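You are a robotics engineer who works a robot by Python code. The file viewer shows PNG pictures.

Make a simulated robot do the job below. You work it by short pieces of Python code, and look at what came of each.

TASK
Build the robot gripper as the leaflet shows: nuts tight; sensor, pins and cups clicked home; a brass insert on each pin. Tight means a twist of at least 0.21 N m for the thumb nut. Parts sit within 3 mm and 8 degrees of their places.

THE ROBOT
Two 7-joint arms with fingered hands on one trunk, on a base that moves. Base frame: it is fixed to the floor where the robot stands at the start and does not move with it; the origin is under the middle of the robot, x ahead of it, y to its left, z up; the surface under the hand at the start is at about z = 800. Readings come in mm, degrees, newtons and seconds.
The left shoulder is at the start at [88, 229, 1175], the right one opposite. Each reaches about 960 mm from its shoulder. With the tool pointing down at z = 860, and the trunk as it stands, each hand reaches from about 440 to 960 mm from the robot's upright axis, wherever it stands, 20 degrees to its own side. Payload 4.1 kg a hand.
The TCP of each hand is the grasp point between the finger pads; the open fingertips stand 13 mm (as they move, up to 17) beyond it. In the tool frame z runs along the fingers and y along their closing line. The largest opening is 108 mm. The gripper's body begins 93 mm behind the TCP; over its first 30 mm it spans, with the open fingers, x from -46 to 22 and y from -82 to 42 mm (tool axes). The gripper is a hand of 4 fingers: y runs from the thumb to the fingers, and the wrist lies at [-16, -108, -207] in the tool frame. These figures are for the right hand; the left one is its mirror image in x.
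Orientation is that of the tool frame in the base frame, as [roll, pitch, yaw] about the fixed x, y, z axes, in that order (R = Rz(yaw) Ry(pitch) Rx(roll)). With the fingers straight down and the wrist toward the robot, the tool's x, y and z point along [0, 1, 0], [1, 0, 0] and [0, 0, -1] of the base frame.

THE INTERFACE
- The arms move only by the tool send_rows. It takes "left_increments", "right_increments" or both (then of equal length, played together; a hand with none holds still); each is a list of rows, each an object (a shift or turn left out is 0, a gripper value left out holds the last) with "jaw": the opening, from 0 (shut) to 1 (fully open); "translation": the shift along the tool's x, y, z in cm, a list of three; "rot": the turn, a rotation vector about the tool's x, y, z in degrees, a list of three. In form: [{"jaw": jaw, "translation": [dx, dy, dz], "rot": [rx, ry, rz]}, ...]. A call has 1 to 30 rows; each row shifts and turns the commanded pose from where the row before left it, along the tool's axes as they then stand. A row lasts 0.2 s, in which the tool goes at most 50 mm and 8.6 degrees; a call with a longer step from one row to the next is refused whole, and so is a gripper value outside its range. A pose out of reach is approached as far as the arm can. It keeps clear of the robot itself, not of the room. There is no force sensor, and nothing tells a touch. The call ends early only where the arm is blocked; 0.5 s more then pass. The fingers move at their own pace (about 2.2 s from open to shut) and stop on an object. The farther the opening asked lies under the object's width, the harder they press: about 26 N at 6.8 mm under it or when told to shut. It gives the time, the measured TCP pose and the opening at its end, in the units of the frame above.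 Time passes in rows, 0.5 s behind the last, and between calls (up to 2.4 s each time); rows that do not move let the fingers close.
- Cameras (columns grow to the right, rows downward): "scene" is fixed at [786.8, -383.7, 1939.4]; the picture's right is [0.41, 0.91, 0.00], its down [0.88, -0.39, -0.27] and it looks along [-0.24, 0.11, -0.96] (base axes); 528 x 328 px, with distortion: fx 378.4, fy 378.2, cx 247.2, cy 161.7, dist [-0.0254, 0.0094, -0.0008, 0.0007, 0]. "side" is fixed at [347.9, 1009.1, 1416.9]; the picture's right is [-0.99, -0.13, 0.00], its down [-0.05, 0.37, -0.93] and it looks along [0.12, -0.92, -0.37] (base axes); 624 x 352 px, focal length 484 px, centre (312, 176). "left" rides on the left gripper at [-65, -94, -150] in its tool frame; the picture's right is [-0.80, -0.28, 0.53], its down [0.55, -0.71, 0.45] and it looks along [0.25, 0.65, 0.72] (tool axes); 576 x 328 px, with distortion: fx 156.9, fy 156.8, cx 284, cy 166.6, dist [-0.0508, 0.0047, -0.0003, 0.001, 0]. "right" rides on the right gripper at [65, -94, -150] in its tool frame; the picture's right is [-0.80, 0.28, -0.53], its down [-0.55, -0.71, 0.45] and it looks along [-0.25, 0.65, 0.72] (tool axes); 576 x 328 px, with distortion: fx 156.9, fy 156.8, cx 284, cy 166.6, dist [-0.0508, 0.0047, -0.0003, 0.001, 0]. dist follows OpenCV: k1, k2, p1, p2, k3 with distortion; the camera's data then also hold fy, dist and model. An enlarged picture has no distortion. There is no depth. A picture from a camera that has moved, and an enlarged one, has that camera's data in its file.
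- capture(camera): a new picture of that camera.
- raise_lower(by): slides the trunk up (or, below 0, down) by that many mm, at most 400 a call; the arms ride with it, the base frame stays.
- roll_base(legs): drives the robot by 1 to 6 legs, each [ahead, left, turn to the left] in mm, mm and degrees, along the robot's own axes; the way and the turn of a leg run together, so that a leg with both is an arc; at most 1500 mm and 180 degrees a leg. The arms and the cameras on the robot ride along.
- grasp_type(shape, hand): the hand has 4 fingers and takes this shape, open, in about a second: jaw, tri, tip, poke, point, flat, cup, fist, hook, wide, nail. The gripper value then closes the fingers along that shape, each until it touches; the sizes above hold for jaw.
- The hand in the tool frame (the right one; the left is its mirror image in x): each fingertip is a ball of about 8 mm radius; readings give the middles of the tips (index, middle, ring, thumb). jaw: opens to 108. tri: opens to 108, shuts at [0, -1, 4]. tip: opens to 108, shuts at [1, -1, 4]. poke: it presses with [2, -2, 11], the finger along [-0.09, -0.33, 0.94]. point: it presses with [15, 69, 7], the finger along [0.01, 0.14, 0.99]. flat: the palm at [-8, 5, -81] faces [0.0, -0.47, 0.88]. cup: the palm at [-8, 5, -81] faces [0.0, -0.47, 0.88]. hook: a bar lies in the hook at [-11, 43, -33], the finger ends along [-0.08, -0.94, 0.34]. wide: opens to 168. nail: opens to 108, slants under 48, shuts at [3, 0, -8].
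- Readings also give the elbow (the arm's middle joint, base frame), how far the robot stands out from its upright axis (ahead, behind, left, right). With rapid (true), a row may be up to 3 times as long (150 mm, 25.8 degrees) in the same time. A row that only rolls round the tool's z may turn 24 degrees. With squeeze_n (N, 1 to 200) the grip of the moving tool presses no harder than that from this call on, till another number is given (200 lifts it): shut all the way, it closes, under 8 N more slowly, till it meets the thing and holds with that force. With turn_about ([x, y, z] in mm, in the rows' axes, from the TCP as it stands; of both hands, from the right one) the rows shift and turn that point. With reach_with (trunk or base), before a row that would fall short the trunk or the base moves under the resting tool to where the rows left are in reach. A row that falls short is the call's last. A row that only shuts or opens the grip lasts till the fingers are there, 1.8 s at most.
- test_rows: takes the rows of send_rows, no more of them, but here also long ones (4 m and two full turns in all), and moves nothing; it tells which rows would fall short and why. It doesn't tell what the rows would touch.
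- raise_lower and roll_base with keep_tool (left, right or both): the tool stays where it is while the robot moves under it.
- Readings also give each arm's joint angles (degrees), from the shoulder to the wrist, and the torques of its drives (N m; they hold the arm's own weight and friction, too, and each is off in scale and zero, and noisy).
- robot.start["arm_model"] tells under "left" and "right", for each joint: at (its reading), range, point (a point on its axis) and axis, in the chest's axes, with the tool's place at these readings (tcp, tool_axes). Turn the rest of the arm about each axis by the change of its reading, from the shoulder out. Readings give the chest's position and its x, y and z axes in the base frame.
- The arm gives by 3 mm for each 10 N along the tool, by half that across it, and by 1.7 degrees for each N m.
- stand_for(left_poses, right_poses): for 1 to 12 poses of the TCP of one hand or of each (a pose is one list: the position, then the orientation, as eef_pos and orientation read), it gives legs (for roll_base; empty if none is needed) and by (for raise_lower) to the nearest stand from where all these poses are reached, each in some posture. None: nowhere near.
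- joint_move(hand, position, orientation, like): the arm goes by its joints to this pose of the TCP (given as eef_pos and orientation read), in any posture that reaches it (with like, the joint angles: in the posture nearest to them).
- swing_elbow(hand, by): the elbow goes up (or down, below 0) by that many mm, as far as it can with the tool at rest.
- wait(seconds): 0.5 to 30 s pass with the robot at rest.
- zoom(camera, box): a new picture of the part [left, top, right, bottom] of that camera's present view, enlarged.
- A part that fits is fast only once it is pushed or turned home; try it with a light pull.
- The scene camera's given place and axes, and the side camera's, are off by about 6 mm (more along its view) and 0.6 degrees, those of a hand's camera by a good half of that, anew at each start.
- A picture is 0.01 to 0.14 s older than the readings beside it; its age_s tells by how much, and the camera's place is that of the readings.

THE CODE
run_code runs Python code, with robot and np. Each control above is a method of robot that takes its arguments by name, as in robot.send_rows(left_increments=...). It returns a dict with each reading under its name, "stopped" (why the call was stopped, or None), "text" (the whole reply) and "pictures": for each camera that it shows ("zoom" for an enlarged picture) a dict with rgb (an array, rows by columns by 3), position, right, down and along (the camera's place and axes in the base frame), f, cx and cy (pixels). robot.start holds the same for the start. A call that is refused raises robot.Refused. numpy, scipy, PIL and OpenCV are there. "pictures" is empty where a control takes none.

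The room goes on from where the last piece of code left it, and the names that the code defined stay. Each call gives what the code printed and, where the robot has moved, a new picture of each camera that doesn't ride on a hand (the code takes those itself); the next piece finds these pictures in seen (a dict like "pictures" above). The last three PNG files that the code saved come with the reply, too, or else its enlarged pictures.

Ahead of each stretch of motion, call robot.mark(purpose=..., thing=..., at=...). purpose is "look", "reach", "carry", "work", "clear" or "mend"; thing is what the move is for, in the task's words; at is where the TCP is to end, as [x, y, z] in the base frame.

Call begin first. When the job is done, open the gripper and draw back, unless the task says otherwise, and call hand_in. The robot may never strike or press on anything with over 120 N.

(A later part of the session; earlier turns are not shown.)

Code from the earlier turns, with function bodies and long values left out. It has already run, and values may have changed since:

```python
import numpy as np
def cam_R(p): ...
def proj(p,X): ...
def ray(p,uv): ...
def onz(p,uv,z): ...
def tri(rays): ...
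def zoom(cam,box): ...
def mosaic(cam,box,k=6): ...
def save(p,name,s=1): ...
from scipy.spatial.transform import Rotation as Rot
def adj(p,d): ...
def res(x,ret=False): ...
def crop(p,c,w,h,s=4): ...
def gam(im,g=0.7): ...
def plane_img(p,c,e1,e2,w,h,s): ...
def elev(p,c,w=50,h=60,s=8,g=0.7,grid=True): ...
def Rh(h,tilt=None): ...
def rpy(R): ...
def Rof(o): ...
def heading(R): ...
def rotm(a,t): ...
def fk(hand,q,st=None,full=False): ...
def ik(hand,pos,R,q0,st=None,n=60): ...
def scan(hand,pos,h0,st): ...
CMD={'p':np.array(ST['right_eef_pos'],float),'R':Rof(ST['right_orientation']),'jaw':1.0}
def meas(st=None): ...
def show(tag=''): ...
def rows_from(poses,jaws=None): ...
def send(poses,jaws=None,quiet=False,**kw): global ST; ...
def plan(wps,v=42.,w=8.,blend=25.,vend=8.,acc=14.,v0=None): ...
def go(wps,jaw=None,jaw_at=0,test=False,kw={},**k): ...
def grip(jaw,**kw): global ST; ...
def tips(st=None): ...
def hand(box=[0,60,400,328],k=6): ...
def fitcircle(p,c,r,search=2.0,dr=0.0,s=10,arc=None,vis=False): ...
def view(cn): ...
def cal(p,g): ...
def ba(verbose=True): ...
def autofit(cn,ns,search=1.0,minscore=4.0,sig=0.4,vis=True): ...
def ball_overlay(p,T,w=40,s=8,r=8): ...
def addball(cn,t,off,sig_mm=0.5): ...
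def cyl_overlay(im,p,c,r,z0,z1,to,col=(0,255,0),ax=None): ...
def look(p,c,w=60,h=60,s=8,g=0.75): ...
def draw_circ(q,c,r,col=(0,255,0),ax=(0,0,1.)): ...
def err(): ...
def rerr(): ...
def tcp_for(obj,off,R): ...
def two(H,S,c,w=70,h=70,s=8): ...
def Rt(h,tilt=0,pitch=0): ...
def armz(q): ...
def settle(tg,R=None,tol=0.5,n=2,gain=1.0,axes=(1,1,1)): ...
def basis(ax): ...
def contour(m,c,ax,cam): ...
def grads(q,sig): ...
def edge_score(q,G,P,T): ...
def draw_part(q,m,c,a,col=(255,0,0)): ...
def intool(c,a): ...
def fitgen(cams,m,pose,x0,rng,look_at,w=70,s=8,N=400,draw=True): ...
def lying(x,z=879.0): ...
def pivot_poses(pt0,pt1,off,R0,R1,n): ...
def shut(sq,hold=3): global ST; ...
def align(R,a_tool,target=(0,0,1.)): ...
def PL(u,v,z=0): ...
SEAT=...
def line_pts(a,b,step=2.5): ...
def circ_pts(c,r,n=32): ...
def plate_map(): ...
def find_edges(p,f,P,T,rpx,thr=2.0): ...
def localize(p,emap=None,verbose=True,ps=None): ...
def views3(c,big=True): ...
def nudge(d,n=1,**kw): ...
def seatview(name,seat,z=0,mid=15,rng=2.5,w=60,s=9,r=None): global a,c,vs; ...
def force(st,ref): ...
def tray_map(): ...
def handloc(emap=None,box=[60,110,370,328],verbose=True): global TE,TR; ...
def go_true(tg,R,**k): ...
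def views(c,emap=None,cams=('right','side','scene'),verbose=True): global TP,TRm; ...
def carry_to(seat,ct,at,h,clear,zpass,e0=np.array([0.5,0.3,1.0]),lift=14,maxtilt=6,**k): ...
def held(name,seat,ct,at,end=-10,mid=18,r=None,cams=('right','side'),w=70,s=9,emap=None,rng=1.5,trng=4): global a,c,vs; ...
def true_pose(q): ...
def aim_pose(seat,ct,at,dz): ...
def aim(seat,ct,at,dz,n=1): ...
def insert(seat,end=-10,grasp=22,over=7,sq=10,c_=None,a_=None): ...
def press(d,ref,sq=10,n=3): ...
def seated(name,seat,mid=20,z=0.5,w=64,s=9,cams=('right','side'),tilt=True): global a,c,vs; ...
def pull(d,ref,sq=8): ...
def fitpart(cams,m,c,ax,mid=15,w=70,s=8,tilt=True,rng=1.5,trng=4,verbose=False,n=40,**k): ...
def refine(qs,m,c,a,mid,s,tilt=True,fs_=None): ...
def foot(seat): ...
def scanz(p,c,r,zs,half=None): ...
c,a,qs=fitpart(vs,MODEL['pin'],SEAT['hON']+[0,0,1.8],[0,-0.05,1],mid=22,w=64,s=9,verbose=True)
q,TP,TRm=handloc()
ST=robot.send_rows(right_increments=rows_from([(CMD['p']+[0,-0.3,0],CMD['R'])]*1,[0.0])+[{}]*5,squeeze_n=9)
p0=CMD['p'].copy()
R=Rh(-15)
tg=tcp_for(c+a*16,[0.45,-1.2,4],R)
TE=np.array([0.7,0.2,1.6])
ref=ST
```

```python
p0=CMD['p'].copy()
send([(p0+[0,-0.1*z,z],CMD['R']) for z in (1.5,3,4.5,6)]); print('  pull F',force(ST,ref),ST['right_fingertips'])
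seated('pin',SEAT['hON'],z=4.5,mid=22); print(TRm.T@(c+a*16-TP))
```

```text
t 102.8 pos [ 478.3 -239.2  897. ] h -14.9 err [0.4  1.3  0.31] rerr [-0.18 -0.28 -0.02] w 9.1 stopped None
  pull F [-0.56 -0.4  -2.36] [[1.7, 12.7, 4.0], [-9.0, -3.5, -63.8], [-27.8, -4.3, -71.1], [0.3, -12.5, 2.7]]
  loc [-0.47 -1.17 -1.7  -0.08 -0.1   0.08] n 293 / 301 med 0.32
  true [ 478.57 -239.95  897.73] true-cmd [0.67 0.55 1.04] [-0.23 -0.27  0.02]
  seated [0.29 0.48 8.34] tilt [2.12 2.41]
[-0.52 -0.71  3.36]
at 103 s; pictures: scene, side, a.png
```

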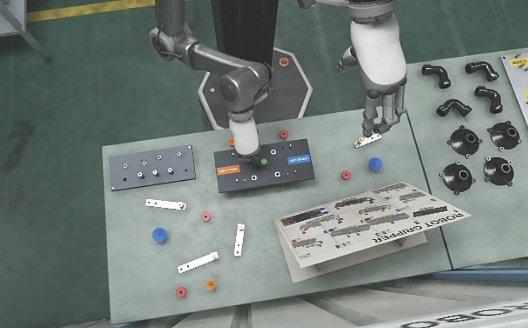

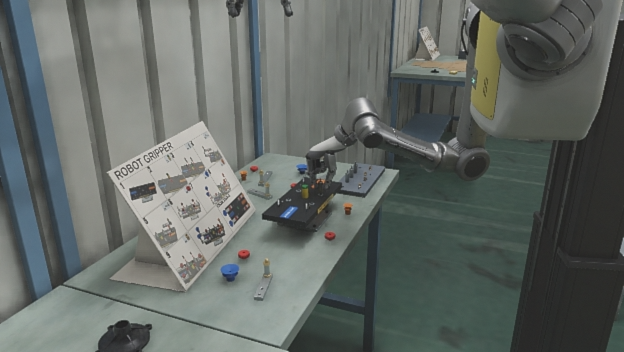

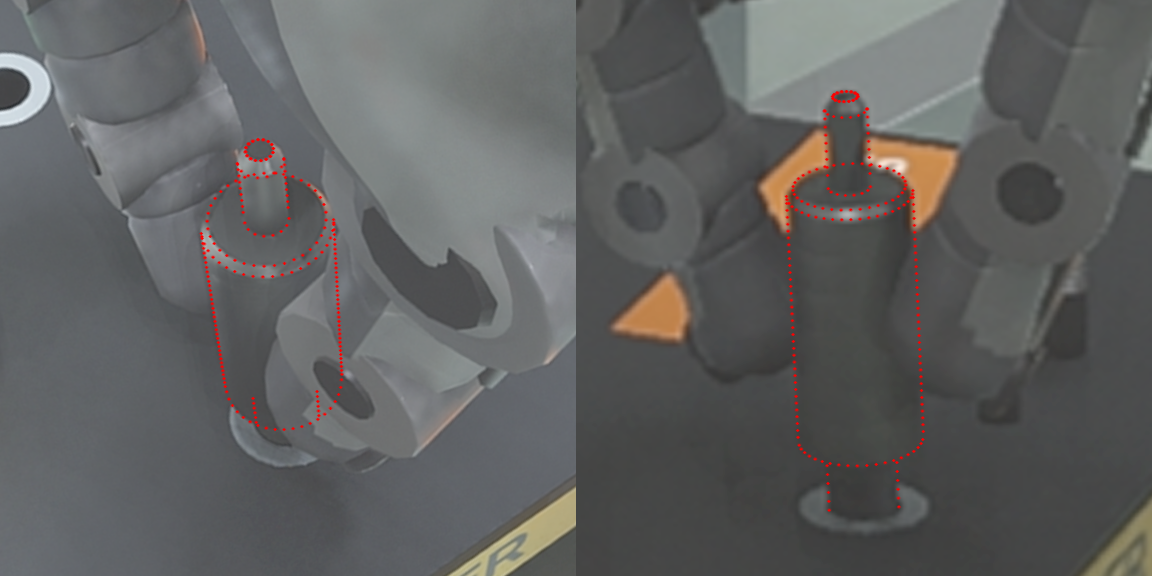

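```python
ct,at=TRm.T@(c-TP),TRm.T@a
p1,R1=aim_pose(SEAT['hON'],ct,at,20); p0=CMD['p'].copy(); R0=CMD['R']; rv=Rot.from_matrix(R1@R0.T).as_rotvec()
send([(p0+[0,0,3],R0),((p0+p1)/2+[0,0,2],Rot.from_rotvec(rv*.5).as_matrix()@R0),(p1,R1),(p1-[0,0,2],R1),(p1-[0,0,5],R1)],squeeze_n=10); print(ST['right_fingertips'])
ct,at=held('pin',SEAT['hON'],ct,at,r=7.25)
```

```text
t 104.7 pos [ 476.9 -242.   903.7] h -14.9 err [ 0.01 -0.2   0.28] rerr [-0.24 -0.23  0.04] w 10.1 stopped None
[[1.7, 12.7, 4.0], [-9.8, -2.9, -61.6], [-28.0, -5.0, -69.2], [-0.2, -13.8, 2.9]]
  loc [-0.33 -0.33 -0.86 -0.   -0.14  0.04] n 314 / 318 med 0.33
  true [ 477.41 -241.83  904.13] true-cmd [ 0.52 -0.02  0.71] [-0.2  -0.27  0.07]
  end off [ 0.11 -0.5   4.37] tilt [-0.86  0.26] in tool [-1.24 -1.04 19.65] [ 0.05  0.01 -1.  ]
at 105 s; pictures: scene, side, a.png
```

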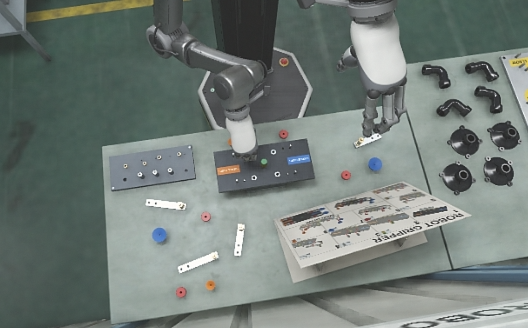

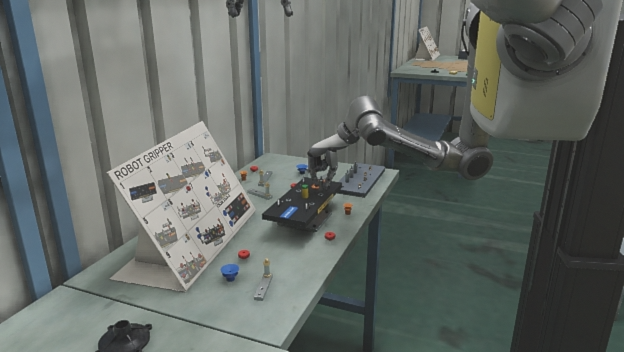

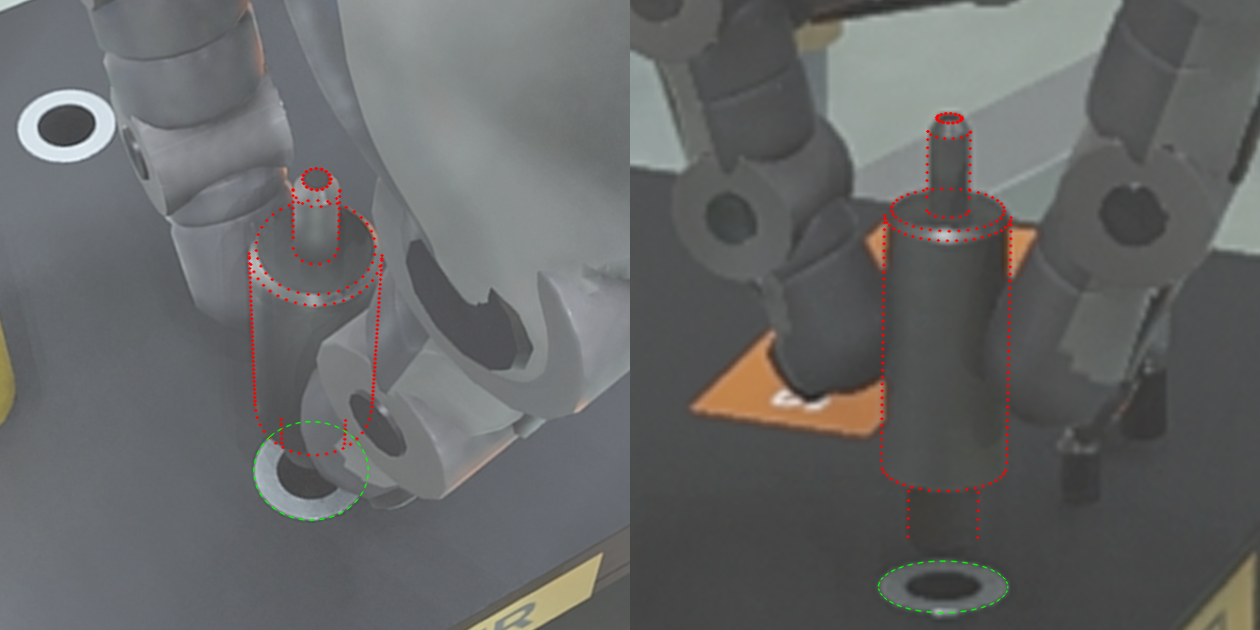

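```python
robot.mark(purpose="work",thing="pin",at=[477,-241,890])
p0=CMD['p']+[0,0.45,0]; ref=ST
send([(p0-[0,0,z],CMD['R']) for z in (2.5,5,7.5,9.5,11.4)]); print('  F',force(ST,ref),ST['right_fingertips'])
seated('pin',SEAT['hON'],z=4,mid=22); print(TRm.T@(c-TP))
```

```text
t 106.2 pos [ 478.  -241.5  894.7] h -14.8 err [ 1.11 -0.15  2.68] rerr [-0.17 -0.35  0.13] w 9.4 stopped None
  F [-1.05 -0.09 -3.27] [[1.7, 12.7, 4.0], [-9.8, -2.9, -61.6], [-27.7, -5.5, -69.9], [-0.2, -12.9, 3.1]]
  loc [ 0.52 -0.65  0.38  0.01 -0.1   0.02] n 293 / 308 med 0.32
  true [ 477.74 -241.24  894.98] true-cmd [0.85 0.12 2.96] [-0.21 -0.31  0.06]
  seated [0.06 0.09 5.99] tilt [0.39 0.08]
[-1.31 -1.25 18.87]
at 106 s; pictures: scene, side, a.png
```

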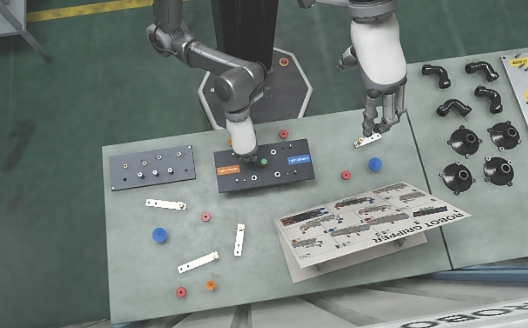

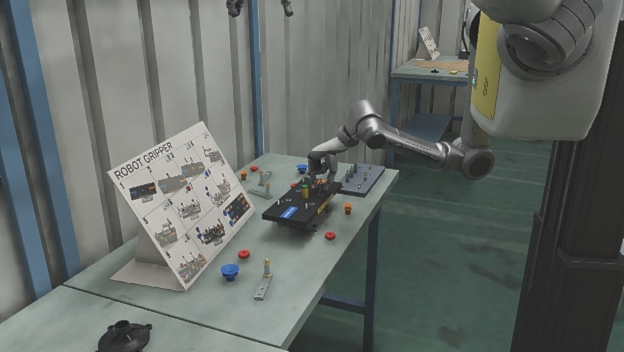

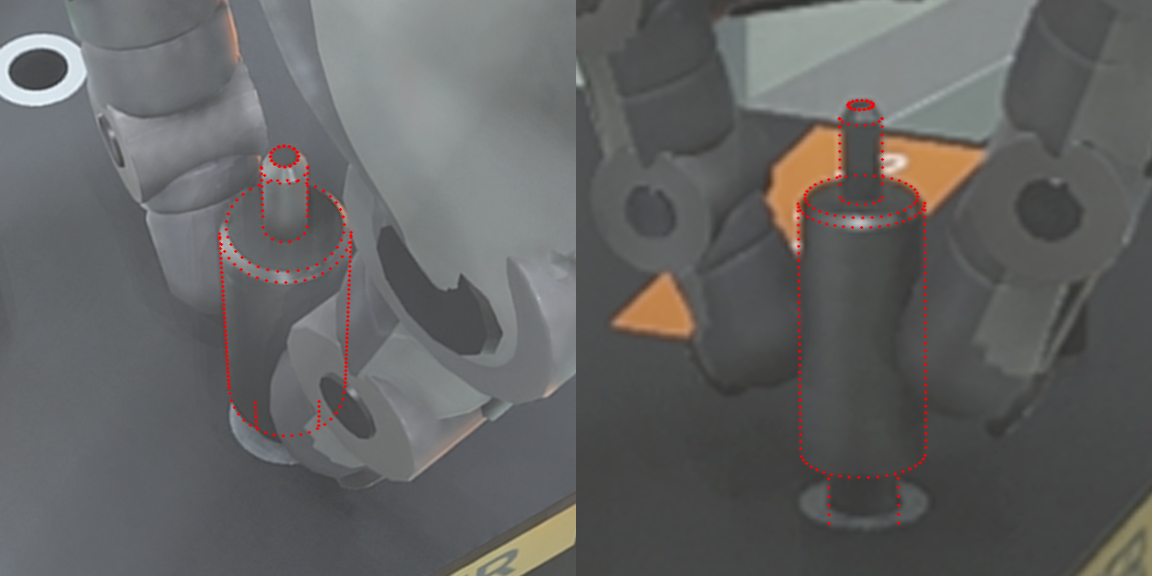

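```python
NOSE=np.array([0.6,-0.4,3.0])
def to_shoulder(c,a,gap=2.5):
    global TE
    R=Rh(heading(CMD['R'])); tg=tcp_for(c+a*(31+6.2+gap),NOSE,R); TE=TE*[1,1,0]+[0,0,0.6]
    ps=plan([(tg-TE,TR.T@R)],v=9,v0=4,vend=5,acc=5)
    send([(CMD['p']+[0,0,2],CMD['R'])],[0.16],quiet=True)
    ps=plan([(tg-TE,TR.T@R)],v=9,v0=4,vend=5,acc=5)
    send(ps+[ps[-1]],[None]*len(ps)+[0.035])
to_shoulder(c,a); print(ST['right_fingertips'])
c_,a_=c,a
q,TP,TRm=handloc(); print(TRm.T@(c+a*40-TP))
vs=views(c+a*30); save(np.hstack([look(v,c+a*25,64,64,9)['rgb'] for v in vs[:2]]),'a.png')
```

```text
t 109.8 pos [ 477.8 -240.7  920.2] h -14.9 err [1.22 1.37 2.06] rerr [ 0.11 -0.29  0.08] w 6.2 stopped None
[[1.4, 8.0, 3.3], [-9.7, -4.8, -57.4], [-26.9, -7.9, -65.9], [1.3, -7.4, 3.0]]
  loc [-0.02  0.96  0.25 -0.   -0.04  0.06] n 315 / 321 med 0.27
  true [ 478.38 -241.69  920.37] true-cmd [1.8  0.39 2.23] [ 0.05 -0.38  0.09]
[ 0.08 -1.24  4.33]
  loc [-0.02  0.96  0.25 -0.   -0.04  0.06] n 315 / 321 med 0.27
  true [ 478.38 -241.69  920.37] true-cmd [1.8  0.38 2.23] [ 0.05 -0.38  0.09]
at 110 s; pictures: scene, side, a.png
```

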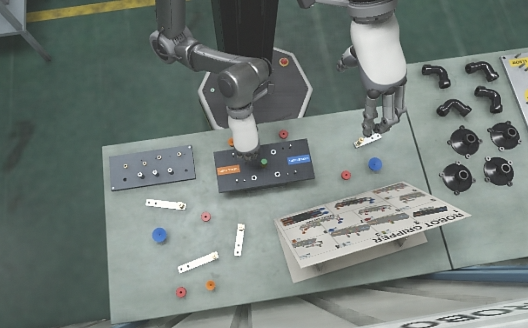

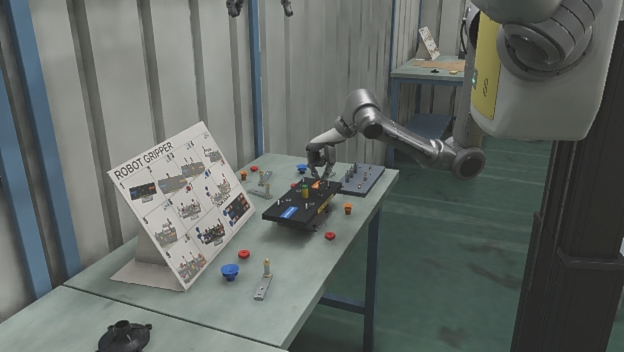

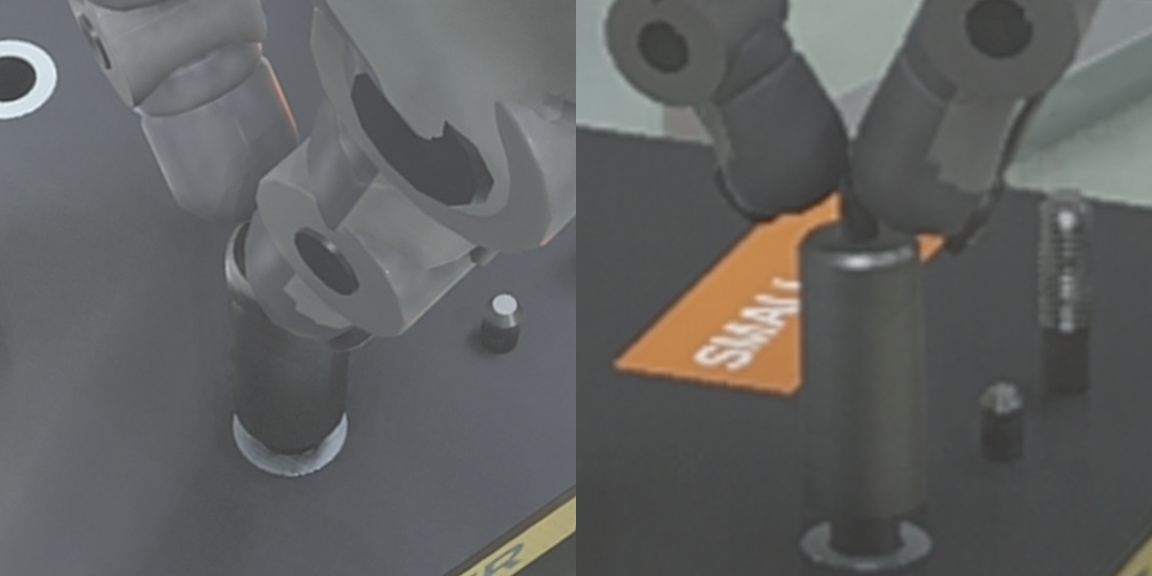

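```python
ref=ST; p0=CMD['p']+[-1.0,0,0]
send([(p0+[-0.11*max(0,z-8),0,-z],CMD['R']) for z in (2,5,8,11,14,17)]); print('  press F',force(ST,ref),ST['right_fingertips'])
seated('pin',SEAT['hON'],z=0.5,mid=22); foot(SEAT['hON'])
```

```text
t 111.5 pos [ 476.2 -240.7  909.7] h -14.9 err [1.61 1.37 8.56] rerr [ 0.17 -0.83  0.07] w 2.5 stopped None
  press F [ -8.33  -3.18 -10.56] [[1.9, 5.7, 3.9], [-9.0, -4.3, -55.4], [-27.0, -7.8, -63.7], [1.7, -5.5, 1.7]]
  loc [-1.52 -0.36 -0.25  0.02 -0.06  0.08] n 311 / 323 med 0.34
  true [ 476.95 -239.58  910.32] true-cmd [2.36 2.5  9.18] [ 0.07 -0.85  0.11]
  seated [-0.33 -0.39  1.2 ] tilt [-3.05  3.5 ]
at 112 s; pictures: scene, side, a.png
```

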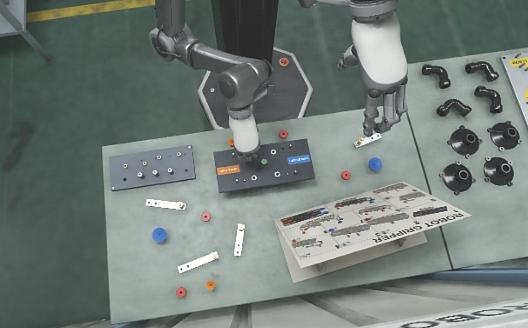

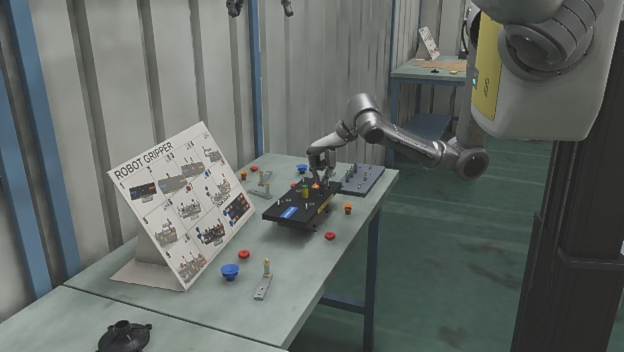

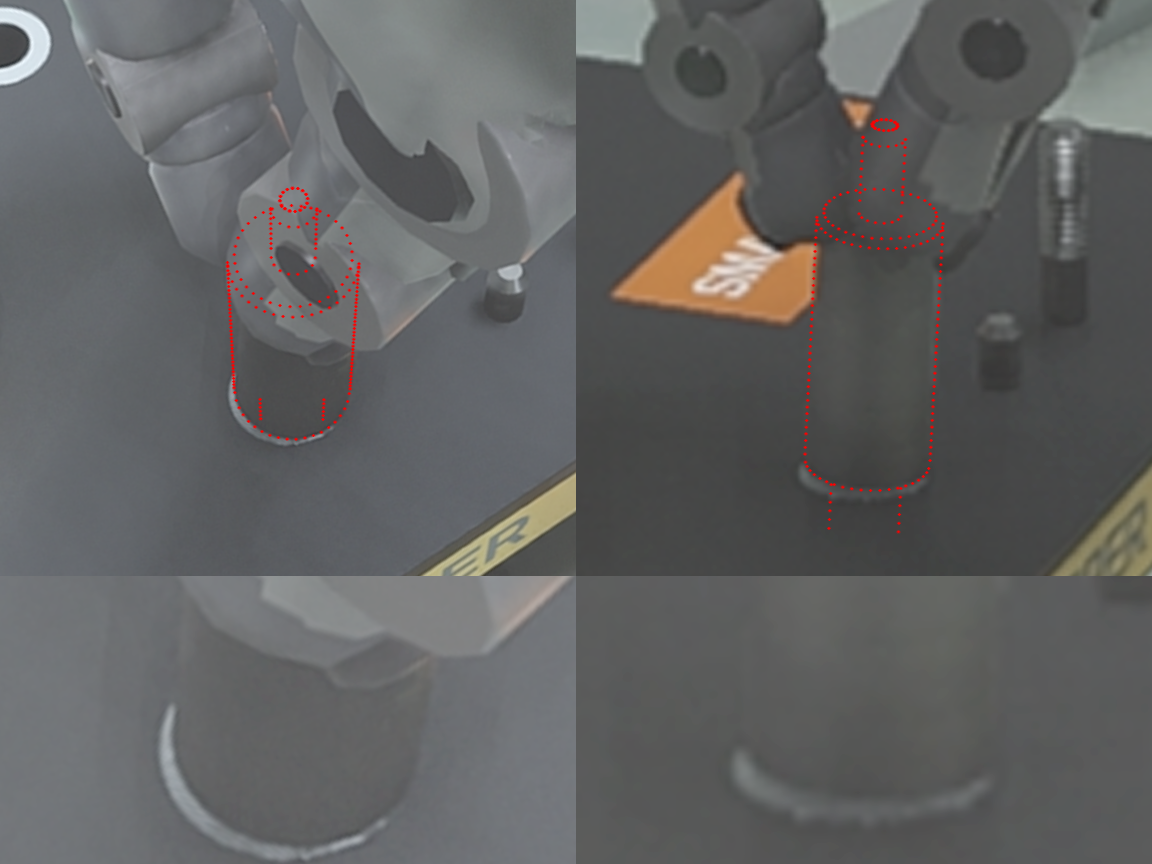

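```python
p0=CMD['p'].copy()
send([(p0+[0.8,0,5],CMD['R']),(p0+[1.6,0,10],CMD['R']),(p0+[1.6,0,10],CMD['R'])],[0.19,None,None],quiet=True); show()
seated('pin',SEAT['hON'],z=1,mid=22); foot(SEAT['hON'])
```

```text
t 112.6 pos [ 476.5 -241.4  911.3] h -15.0 err [0.31 0.67 0.16] rerr [ 0.11 -0.29 -0.02] w 20.4 stopped None
  loc [-0.17 -0.27 -0.22  0.01 -0.05 -0.04] n 304 / 314 med 0.29
  true [ 476.21 -242.14  912.68] true-cmd [ 0.02 -0.07  1.54] [ 0.06 -0.38  0.08]
  seated [ 0.02 -0.36  0.39] tilt [-0.77 -3.85]
at 113 s; pictures: scene, side, a.png
```

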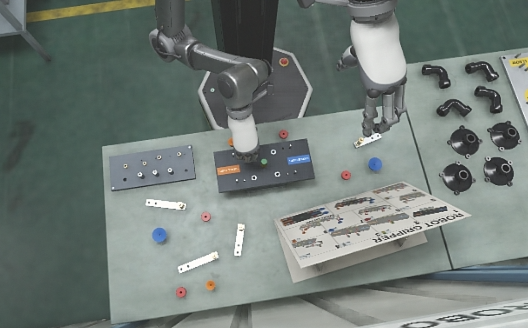

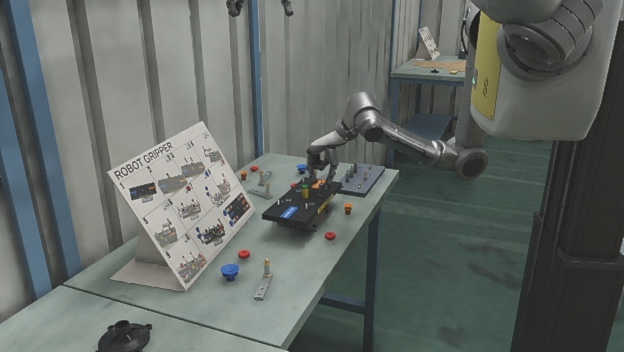

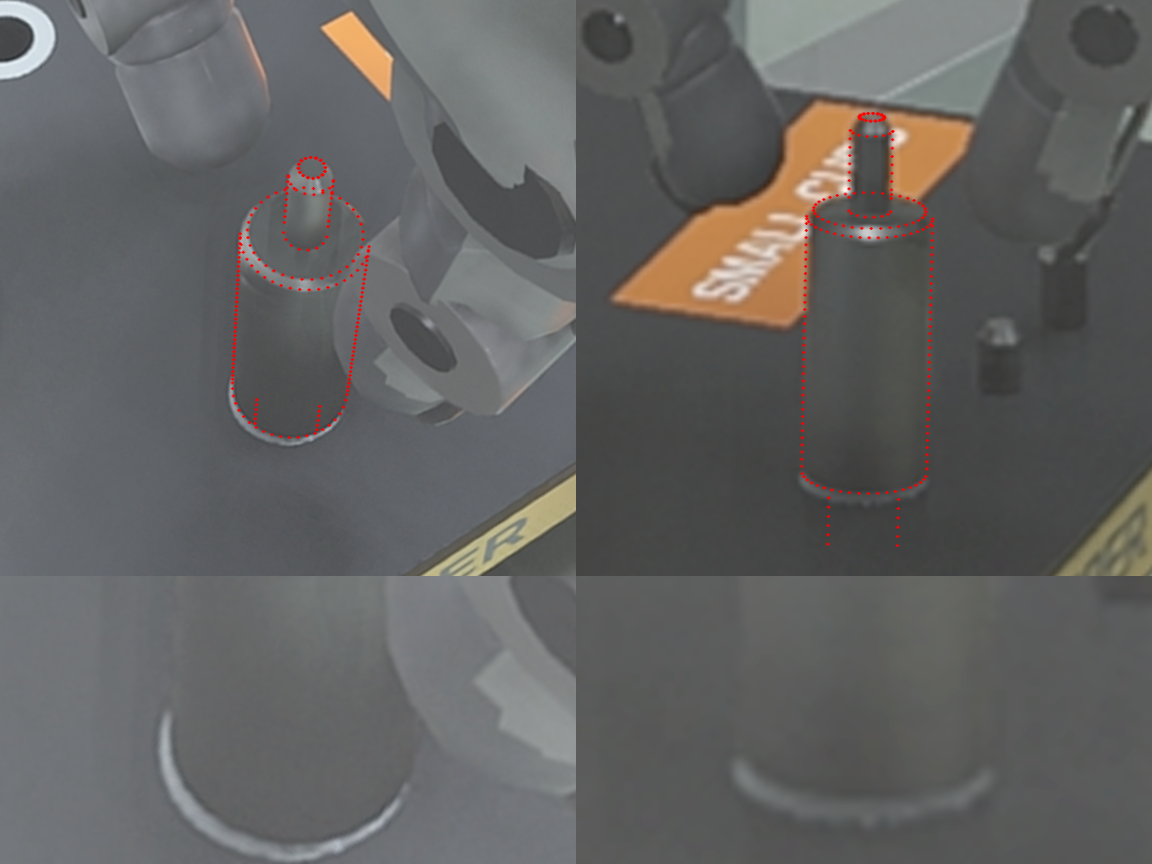

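```python
R=Rh(-15); PINOFF=np.array([0.55,-0.8,4.0]); tg=tcp_for(c+a*18,PINOFF,R); TE=np.array([0.5,-0.2,1.5])
go_true(tg,R,v=9)
q,TP,TRm=handloc(); d=TRm.T@(c+a*18-TP)-PINOFF; print(d)
if np.hypot(d[0],d[1])>0.4: nudge(TRm@[d[0],d[1],0])
shut(24,5); ref=ST
seated('pin',SEAT['hON'],z=0.4,mid=22); print(TRm.T@(c+a*18-TP))
```

```text
t 113.8 pos [ 476.6 -243.   891.8] h -15.0 err [-0.17  0.53  0.9 ] rerr [ 0.04 -0.07  0.08] w 19.5 stopped None
  loc [ 0.96  0.78 -0.71  0.03 -0.11  0.02] n 266 / 273 med 0.30
  true [ 477.36 -243.18  891.87] true-cmd [0.58 0.35 0.97] [-0.1  -0.04  0.17]
[-0.54  0.08 -0.52]
 t 114.2 pos [ 476.8 -243.4  891.8] h -15.0 err [0.09 0.67 0.9 ] rerr [ 0.01 -0.16  0.08] w 19.5 stopped None
shut t 116.5 pos [ 476.8 -243.6  891.3] h -15.0 err [0.09 0.47 0.4 ] rerr [ 0.01 -0.16  0.08] w 7.4 stopped None
  tips [[2.5, 10.8, 3.3], [-9.4, -2.4, -64.3], [-26.9, -5.2, -70.8], [0.1, -12.2, 2.9]]
  loc [ 0.39 -1.01 -0.36 -0.04 -0.06  0.01] n 270 / 273 med 0.32
  true [ 477.75 -243.51  891.78] true-cmd [1.03 0.56 0.88] [-0.06 -0.14  0.17]
  seated [-0.1  -0.21  0.6 ] tilt [ 0.62 -2.86]
[ 0.76 -1.01  3.15]
at 117 s; pictures: scene, side, a.png
```

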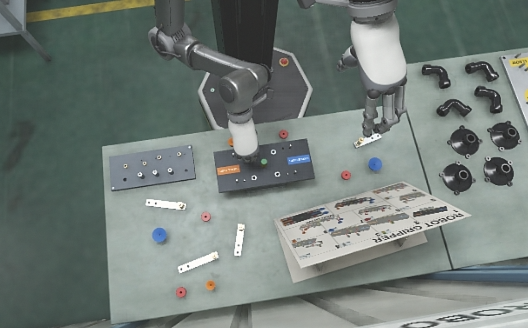

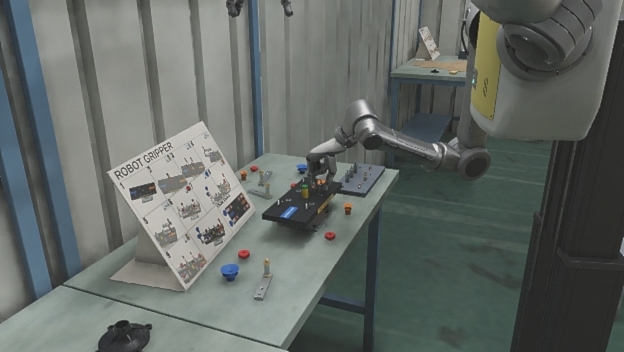

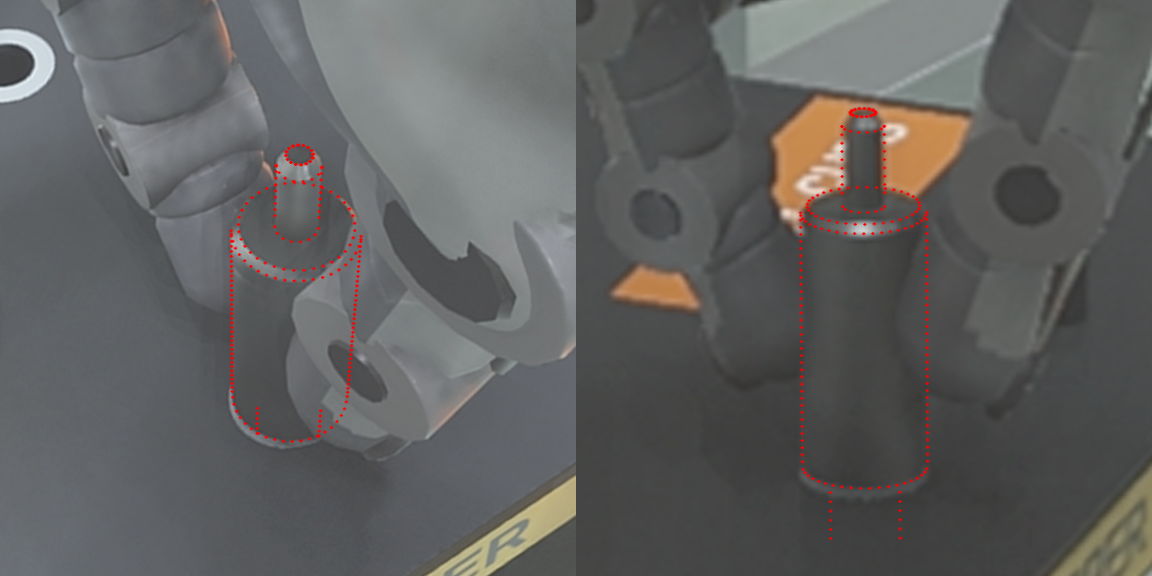

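```python
p0=CMD['p']+[-0.3,1.1,0]
send([(p0+[-0.08*z,0.03*z,-z],CMD['R']) for z in (1,4,7,10)]); print('  press F',force(ST,ref),ST['right_fingertips'])
seated('pin',SEAT['hON'],z=0,mid=22); foot(SEAT['hON']); print(TRm.T@(c+a*18-TP))
```

```text
t 117.8 pos [ 477.1 -240.5  890. ] h -14.9 err [1.49 2.17 9.1 ] rerr [ 0.08 -0.7   0.18] w 7.8 stopped None
  press F [ -2.96   1.83 -12.53] [[2.5, 10.8, 3.3], [-9.4, -2.4, -64.3], [-26.9, -5.2, -70.8], [0.1, -12.2, 2.9]]
  loc [-1.15 -0.11 -0.24  0.03 -0.01  0.06] n 255 / 271 med 0.34
  true [ 477.35 -242.2   889.83] true-cmd [1.74 0.48 8.92] [-0.13 -0.63  0.23]
  seated [-0.34  0.19 -0.12] tilt [ 0.69 -0.22]
[ 0.72 -0.83  1.89]
at 118 s; pictures: scene, side, a.png
```

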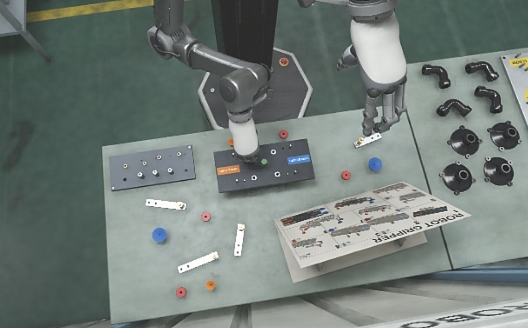

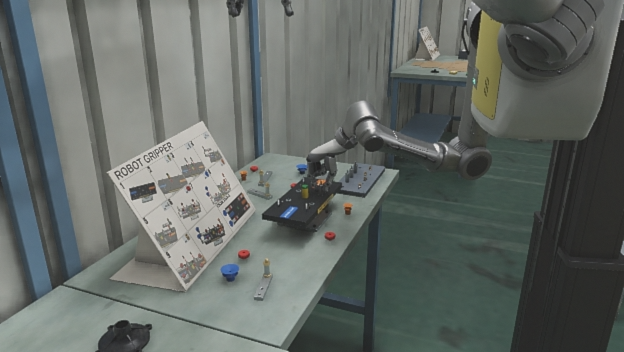

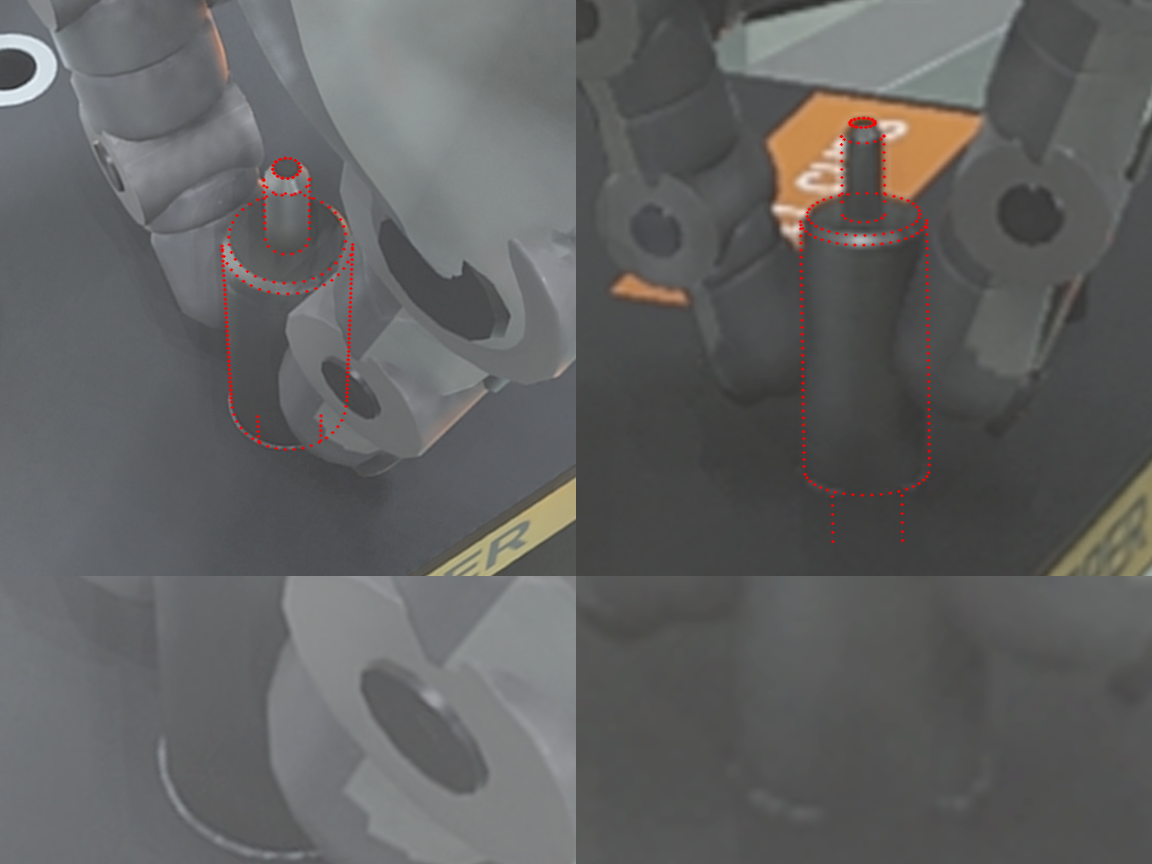

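```python
send([(p0+[-0.08*z,0.03*z,-z],CMD['R']) for z in (13,16)]); print('  press F',force(ST,ref),ST['right_fingertips'])
seated('pin',SEAT['hON'],z=0,mid=22); print(TRm.T@(c+a*18-TP)); zt=TP[2]-c[2]
```

```text
t 118.7 pos [ 478.4 -242.7  887.6] h -14.9 err [ 3.27 -0.21 12.7 ] rerr [-0.07 -0.87  0.18] w 8.2 stopped None
  press F [ -4.22   0.74 -19.89] [[2.5, 10.8, 3.3], [-9.4, -2.4, -64.3], [-26.9, -5.2, -70.8], [0.0, -11.5, 1.8]]
  loc [-0.46  1.25 -0.74  0.06 -0.05  0.05] n 256 / 271 med 0.33
  true [ 477.48 -242.28  888.44] true-cmd [ 2.34  0.21 13.53] [-0.12 -0.88  0.26]
  seated [-0.28  0.14 -0.13] tilt [ 0.68 -0.2 ]
[ 0.73 -0.9   0.51]
at 119 s; pictures: scene, side, a.png
```

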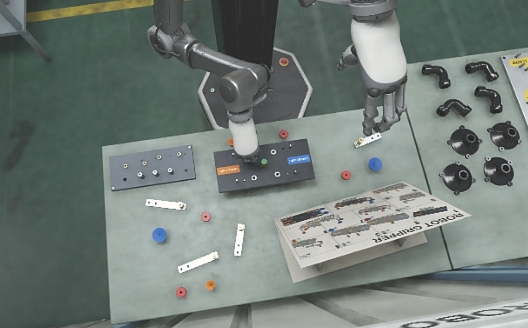

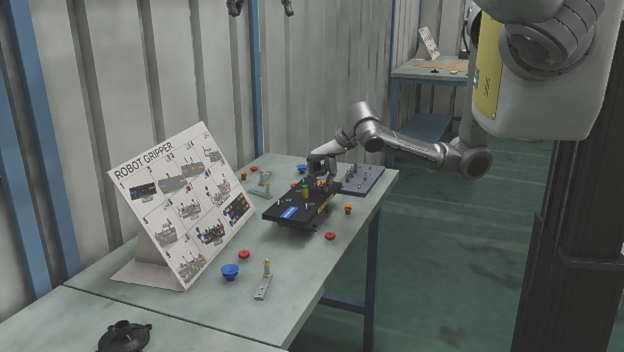

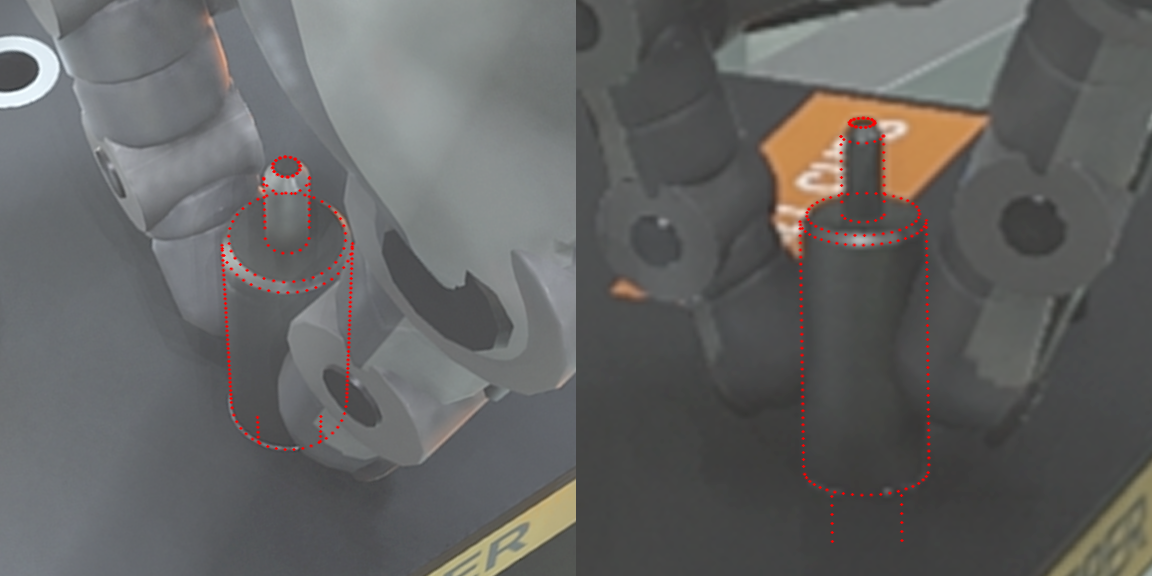

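```python
send([(p0+[-0.08*z,0.03*z,-z],CMD['R']) for z in (11,5,0,-2.5,-4.5)]); print('  pull F',force(ST,ref),ST['right_fingertips'])
seated('pin',SEAT['hON'],z=0.5,mid=22); foot(SEAT['hON']); print(TRm.T@(c+a*18-TP))
```

```text
t 120.2 pos [ 478.1 -242.1  894.1] h -14.9 err [ 1.33  1.01 -1.3 ] rerr [ 0.11 -0.19  0.18] w 7.2 stopped None
  pull F [ 1.43 -0.3   4.98] [[2.5, 10.8, 3.3], [-9.4, -2.4, -64.3], [-26.9, -5.2, -70.8], [-0.1, -12.4, 2.6]]
  loc [-1.43 -0.65 -0.41 -0.04  0.01  0.16] n 274 / 279 med 0.29
  true [ 477.99 -243.08  893.64] true-cmd [ 1.22  0.03 -1.76] [-0.06 -0.09  0.19]
  seated [-0.16  0.    3.06] tilt [ 1.28 -1.83]
[ 0.83 -1.12  2.55]
at 120 s; pictures: scene, side, a.png
```

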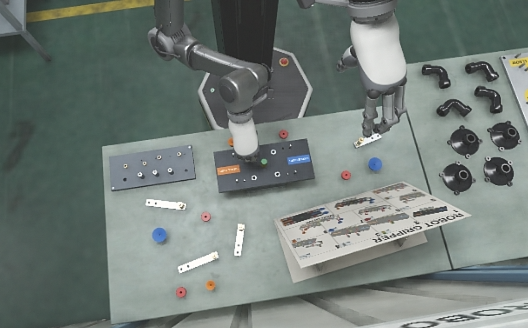

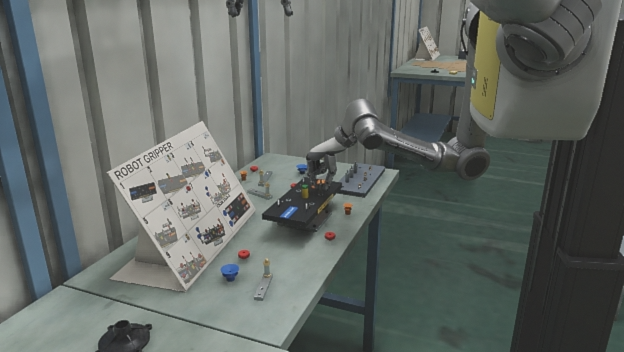

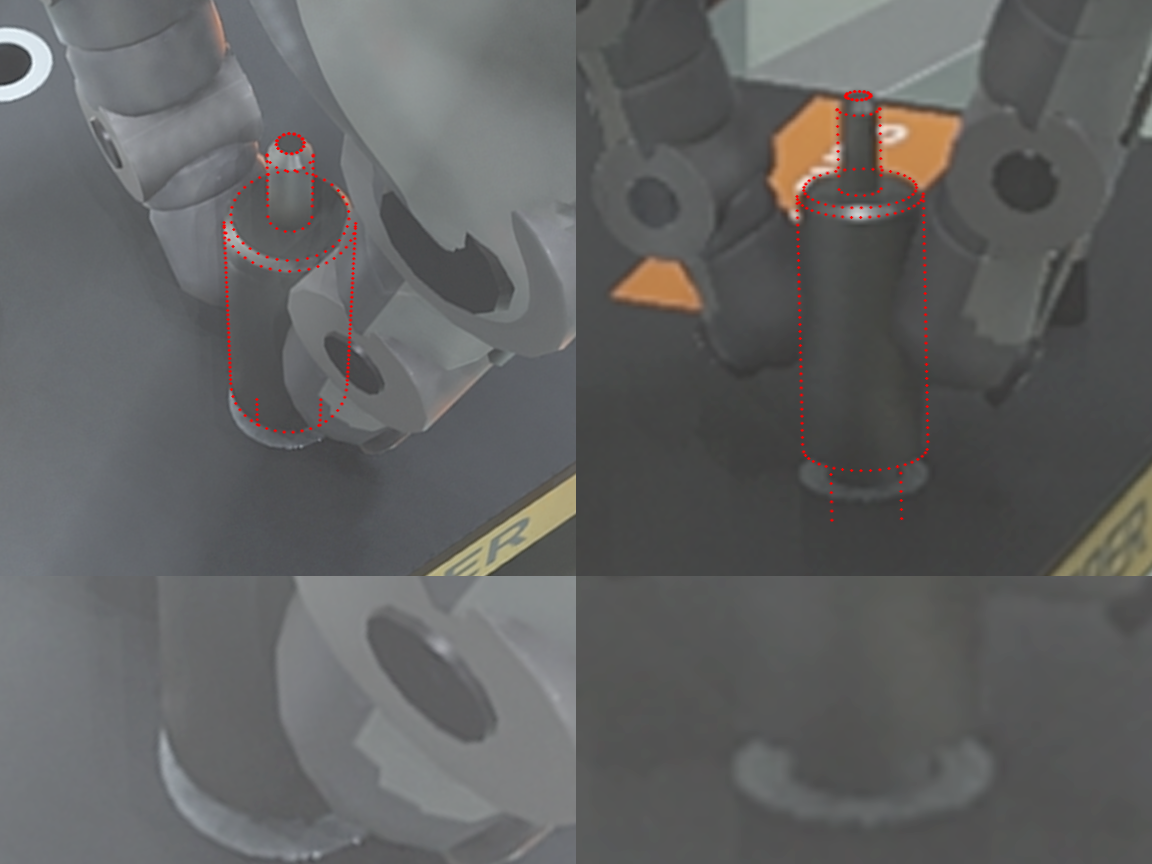

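```python
robot.mark(purpose="mend",thing="pin",at=[477,-242,888])
p1=CMD['p'].copy()
send([(p1+[0,0.1*min(z,6),z],CMD['R']) for z in (3,6,10,13,11,9)],squeeze_n=18); print(ST['right_fingertips'])
ct,at=TRm.T@(c-TP),TRm.T@a
ct,at=held('pin',SEAT['hON'],ct,at,r=7.25)
```

```text
t 121.9 pos [ 479.1 -242.4  905.8] h -14.9 err [2.33 0.11 1.4 ] rerr [ 0.11 -0.19  0.18] w 7.7 stopped None
[[1.3, 11.2, 3.5], [-9.4, -2.5, -64.7], [-26.9, -5.2, -70.8], [0.0, -13.5, 2.6]]
  loc [-0.41 -0.3  -0.87 -0.01 -0.    0.03] n 310 / 314 med 0.29
  true [ 478.16 -242.46  906.48] true-cmd [1.39 0.04 2.08] [-0.1  -0.14  0.2 ]
  end off [-0.49  0.03  6.43] tilt [ 1.77 -0.73] in tool [ 0.61 -1.6  20.  ] [-0.01  0.03 -1.  ]
at 122 s; pictures: scene, side, a.png
```

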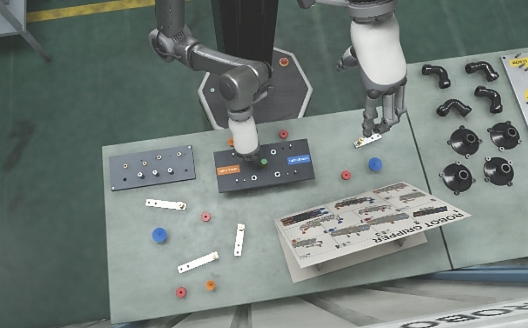

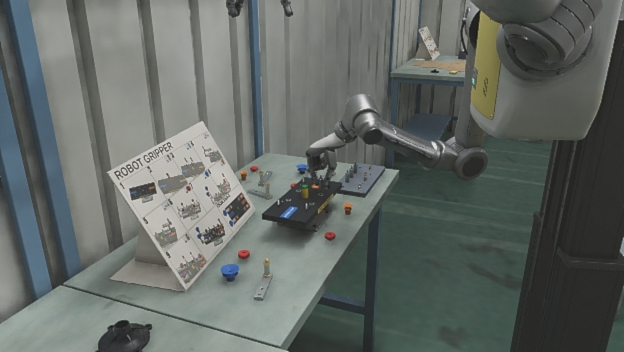

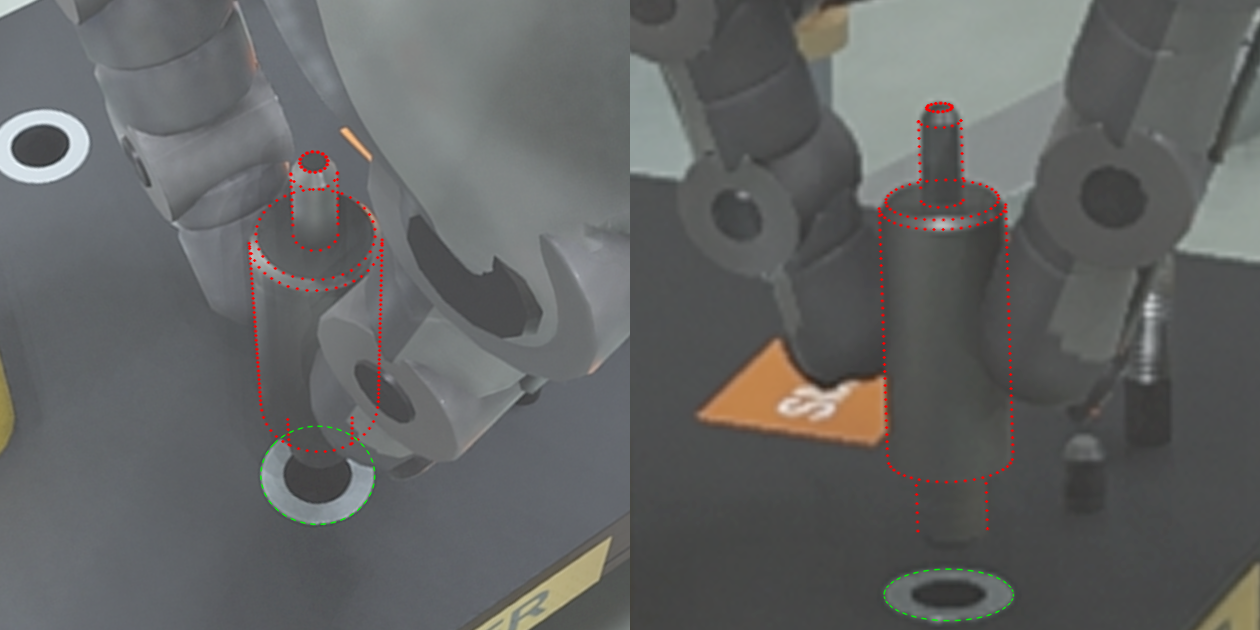

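```python
robot.mark(purpose="work",thing="pin",at=[477,-242,888])
ref=ST; te0=TE[2]; p0=CMD['p']+[0.45,0,0]
send([(p0+[0,0,-4],CMD['R']),(p0+[0,0,-8],CMD['R']),(p0+[-0.5,0.2,-11],CMD['R']),(p0+[-0.9,0.35,-14],CMD['R'])],quiet=True)
import io,contextlib
def quiet(f,*a_,**k_):
    with contextlib.redirect_stdout(io.StringIO()): return f(*a_,**k_)
zz=6
for i in range(8):
    quiet(seated,'pin',SEAT['hON'],z=zz,mid=22); zz=(c-SEAT['hON'])[2]
    print('cmd %.1f  z %.2f  defl %.2f'%(p0[2]-CMD['p'][2],zz,TE[2]-te0),'F',force(ST,ref),'tilt',np.degrees(a[:2]),'x',(TRm.T@(c+a*17-TP)))
    if zz<0.1: break
    nudge([-0.08,0,-1.6],quiet=True)
```

```text
cmd 14.0  z 4.87  defl 1.81 F [-2.56 -0.78 -5.6 ] tilt [ 0.93 -2.13] x [ 0.41 -0.99  2.39]
cmd 15.6  z 4.26  defl 2.56 F [-1.56 -0.46 -5.72] tilt [ 1.1  -3.18] x [ 0.53 -1.19  2.15]
cmd 17.2  z 3.54  defl 3.27 F [-0.76 -0.37 -8.63] tilt [ 0.9  -0.66] x [ 0.43 -0.96  1.96]
cmd 18.8  z 1.74  defl 3.13 F [-2.73  0.3  -6.01] tilt [ 1.05 -0.57] x [ 0.46 -1.04  2.01]
cmd 20.4  z 0.07  defl 2.93 F [-3.85  0.31 -6.47] tilt [ 0.47 -0.28] x [ 0.43 -0.89  1.88]
at 126 s; pictures: scene, side, a.png
```

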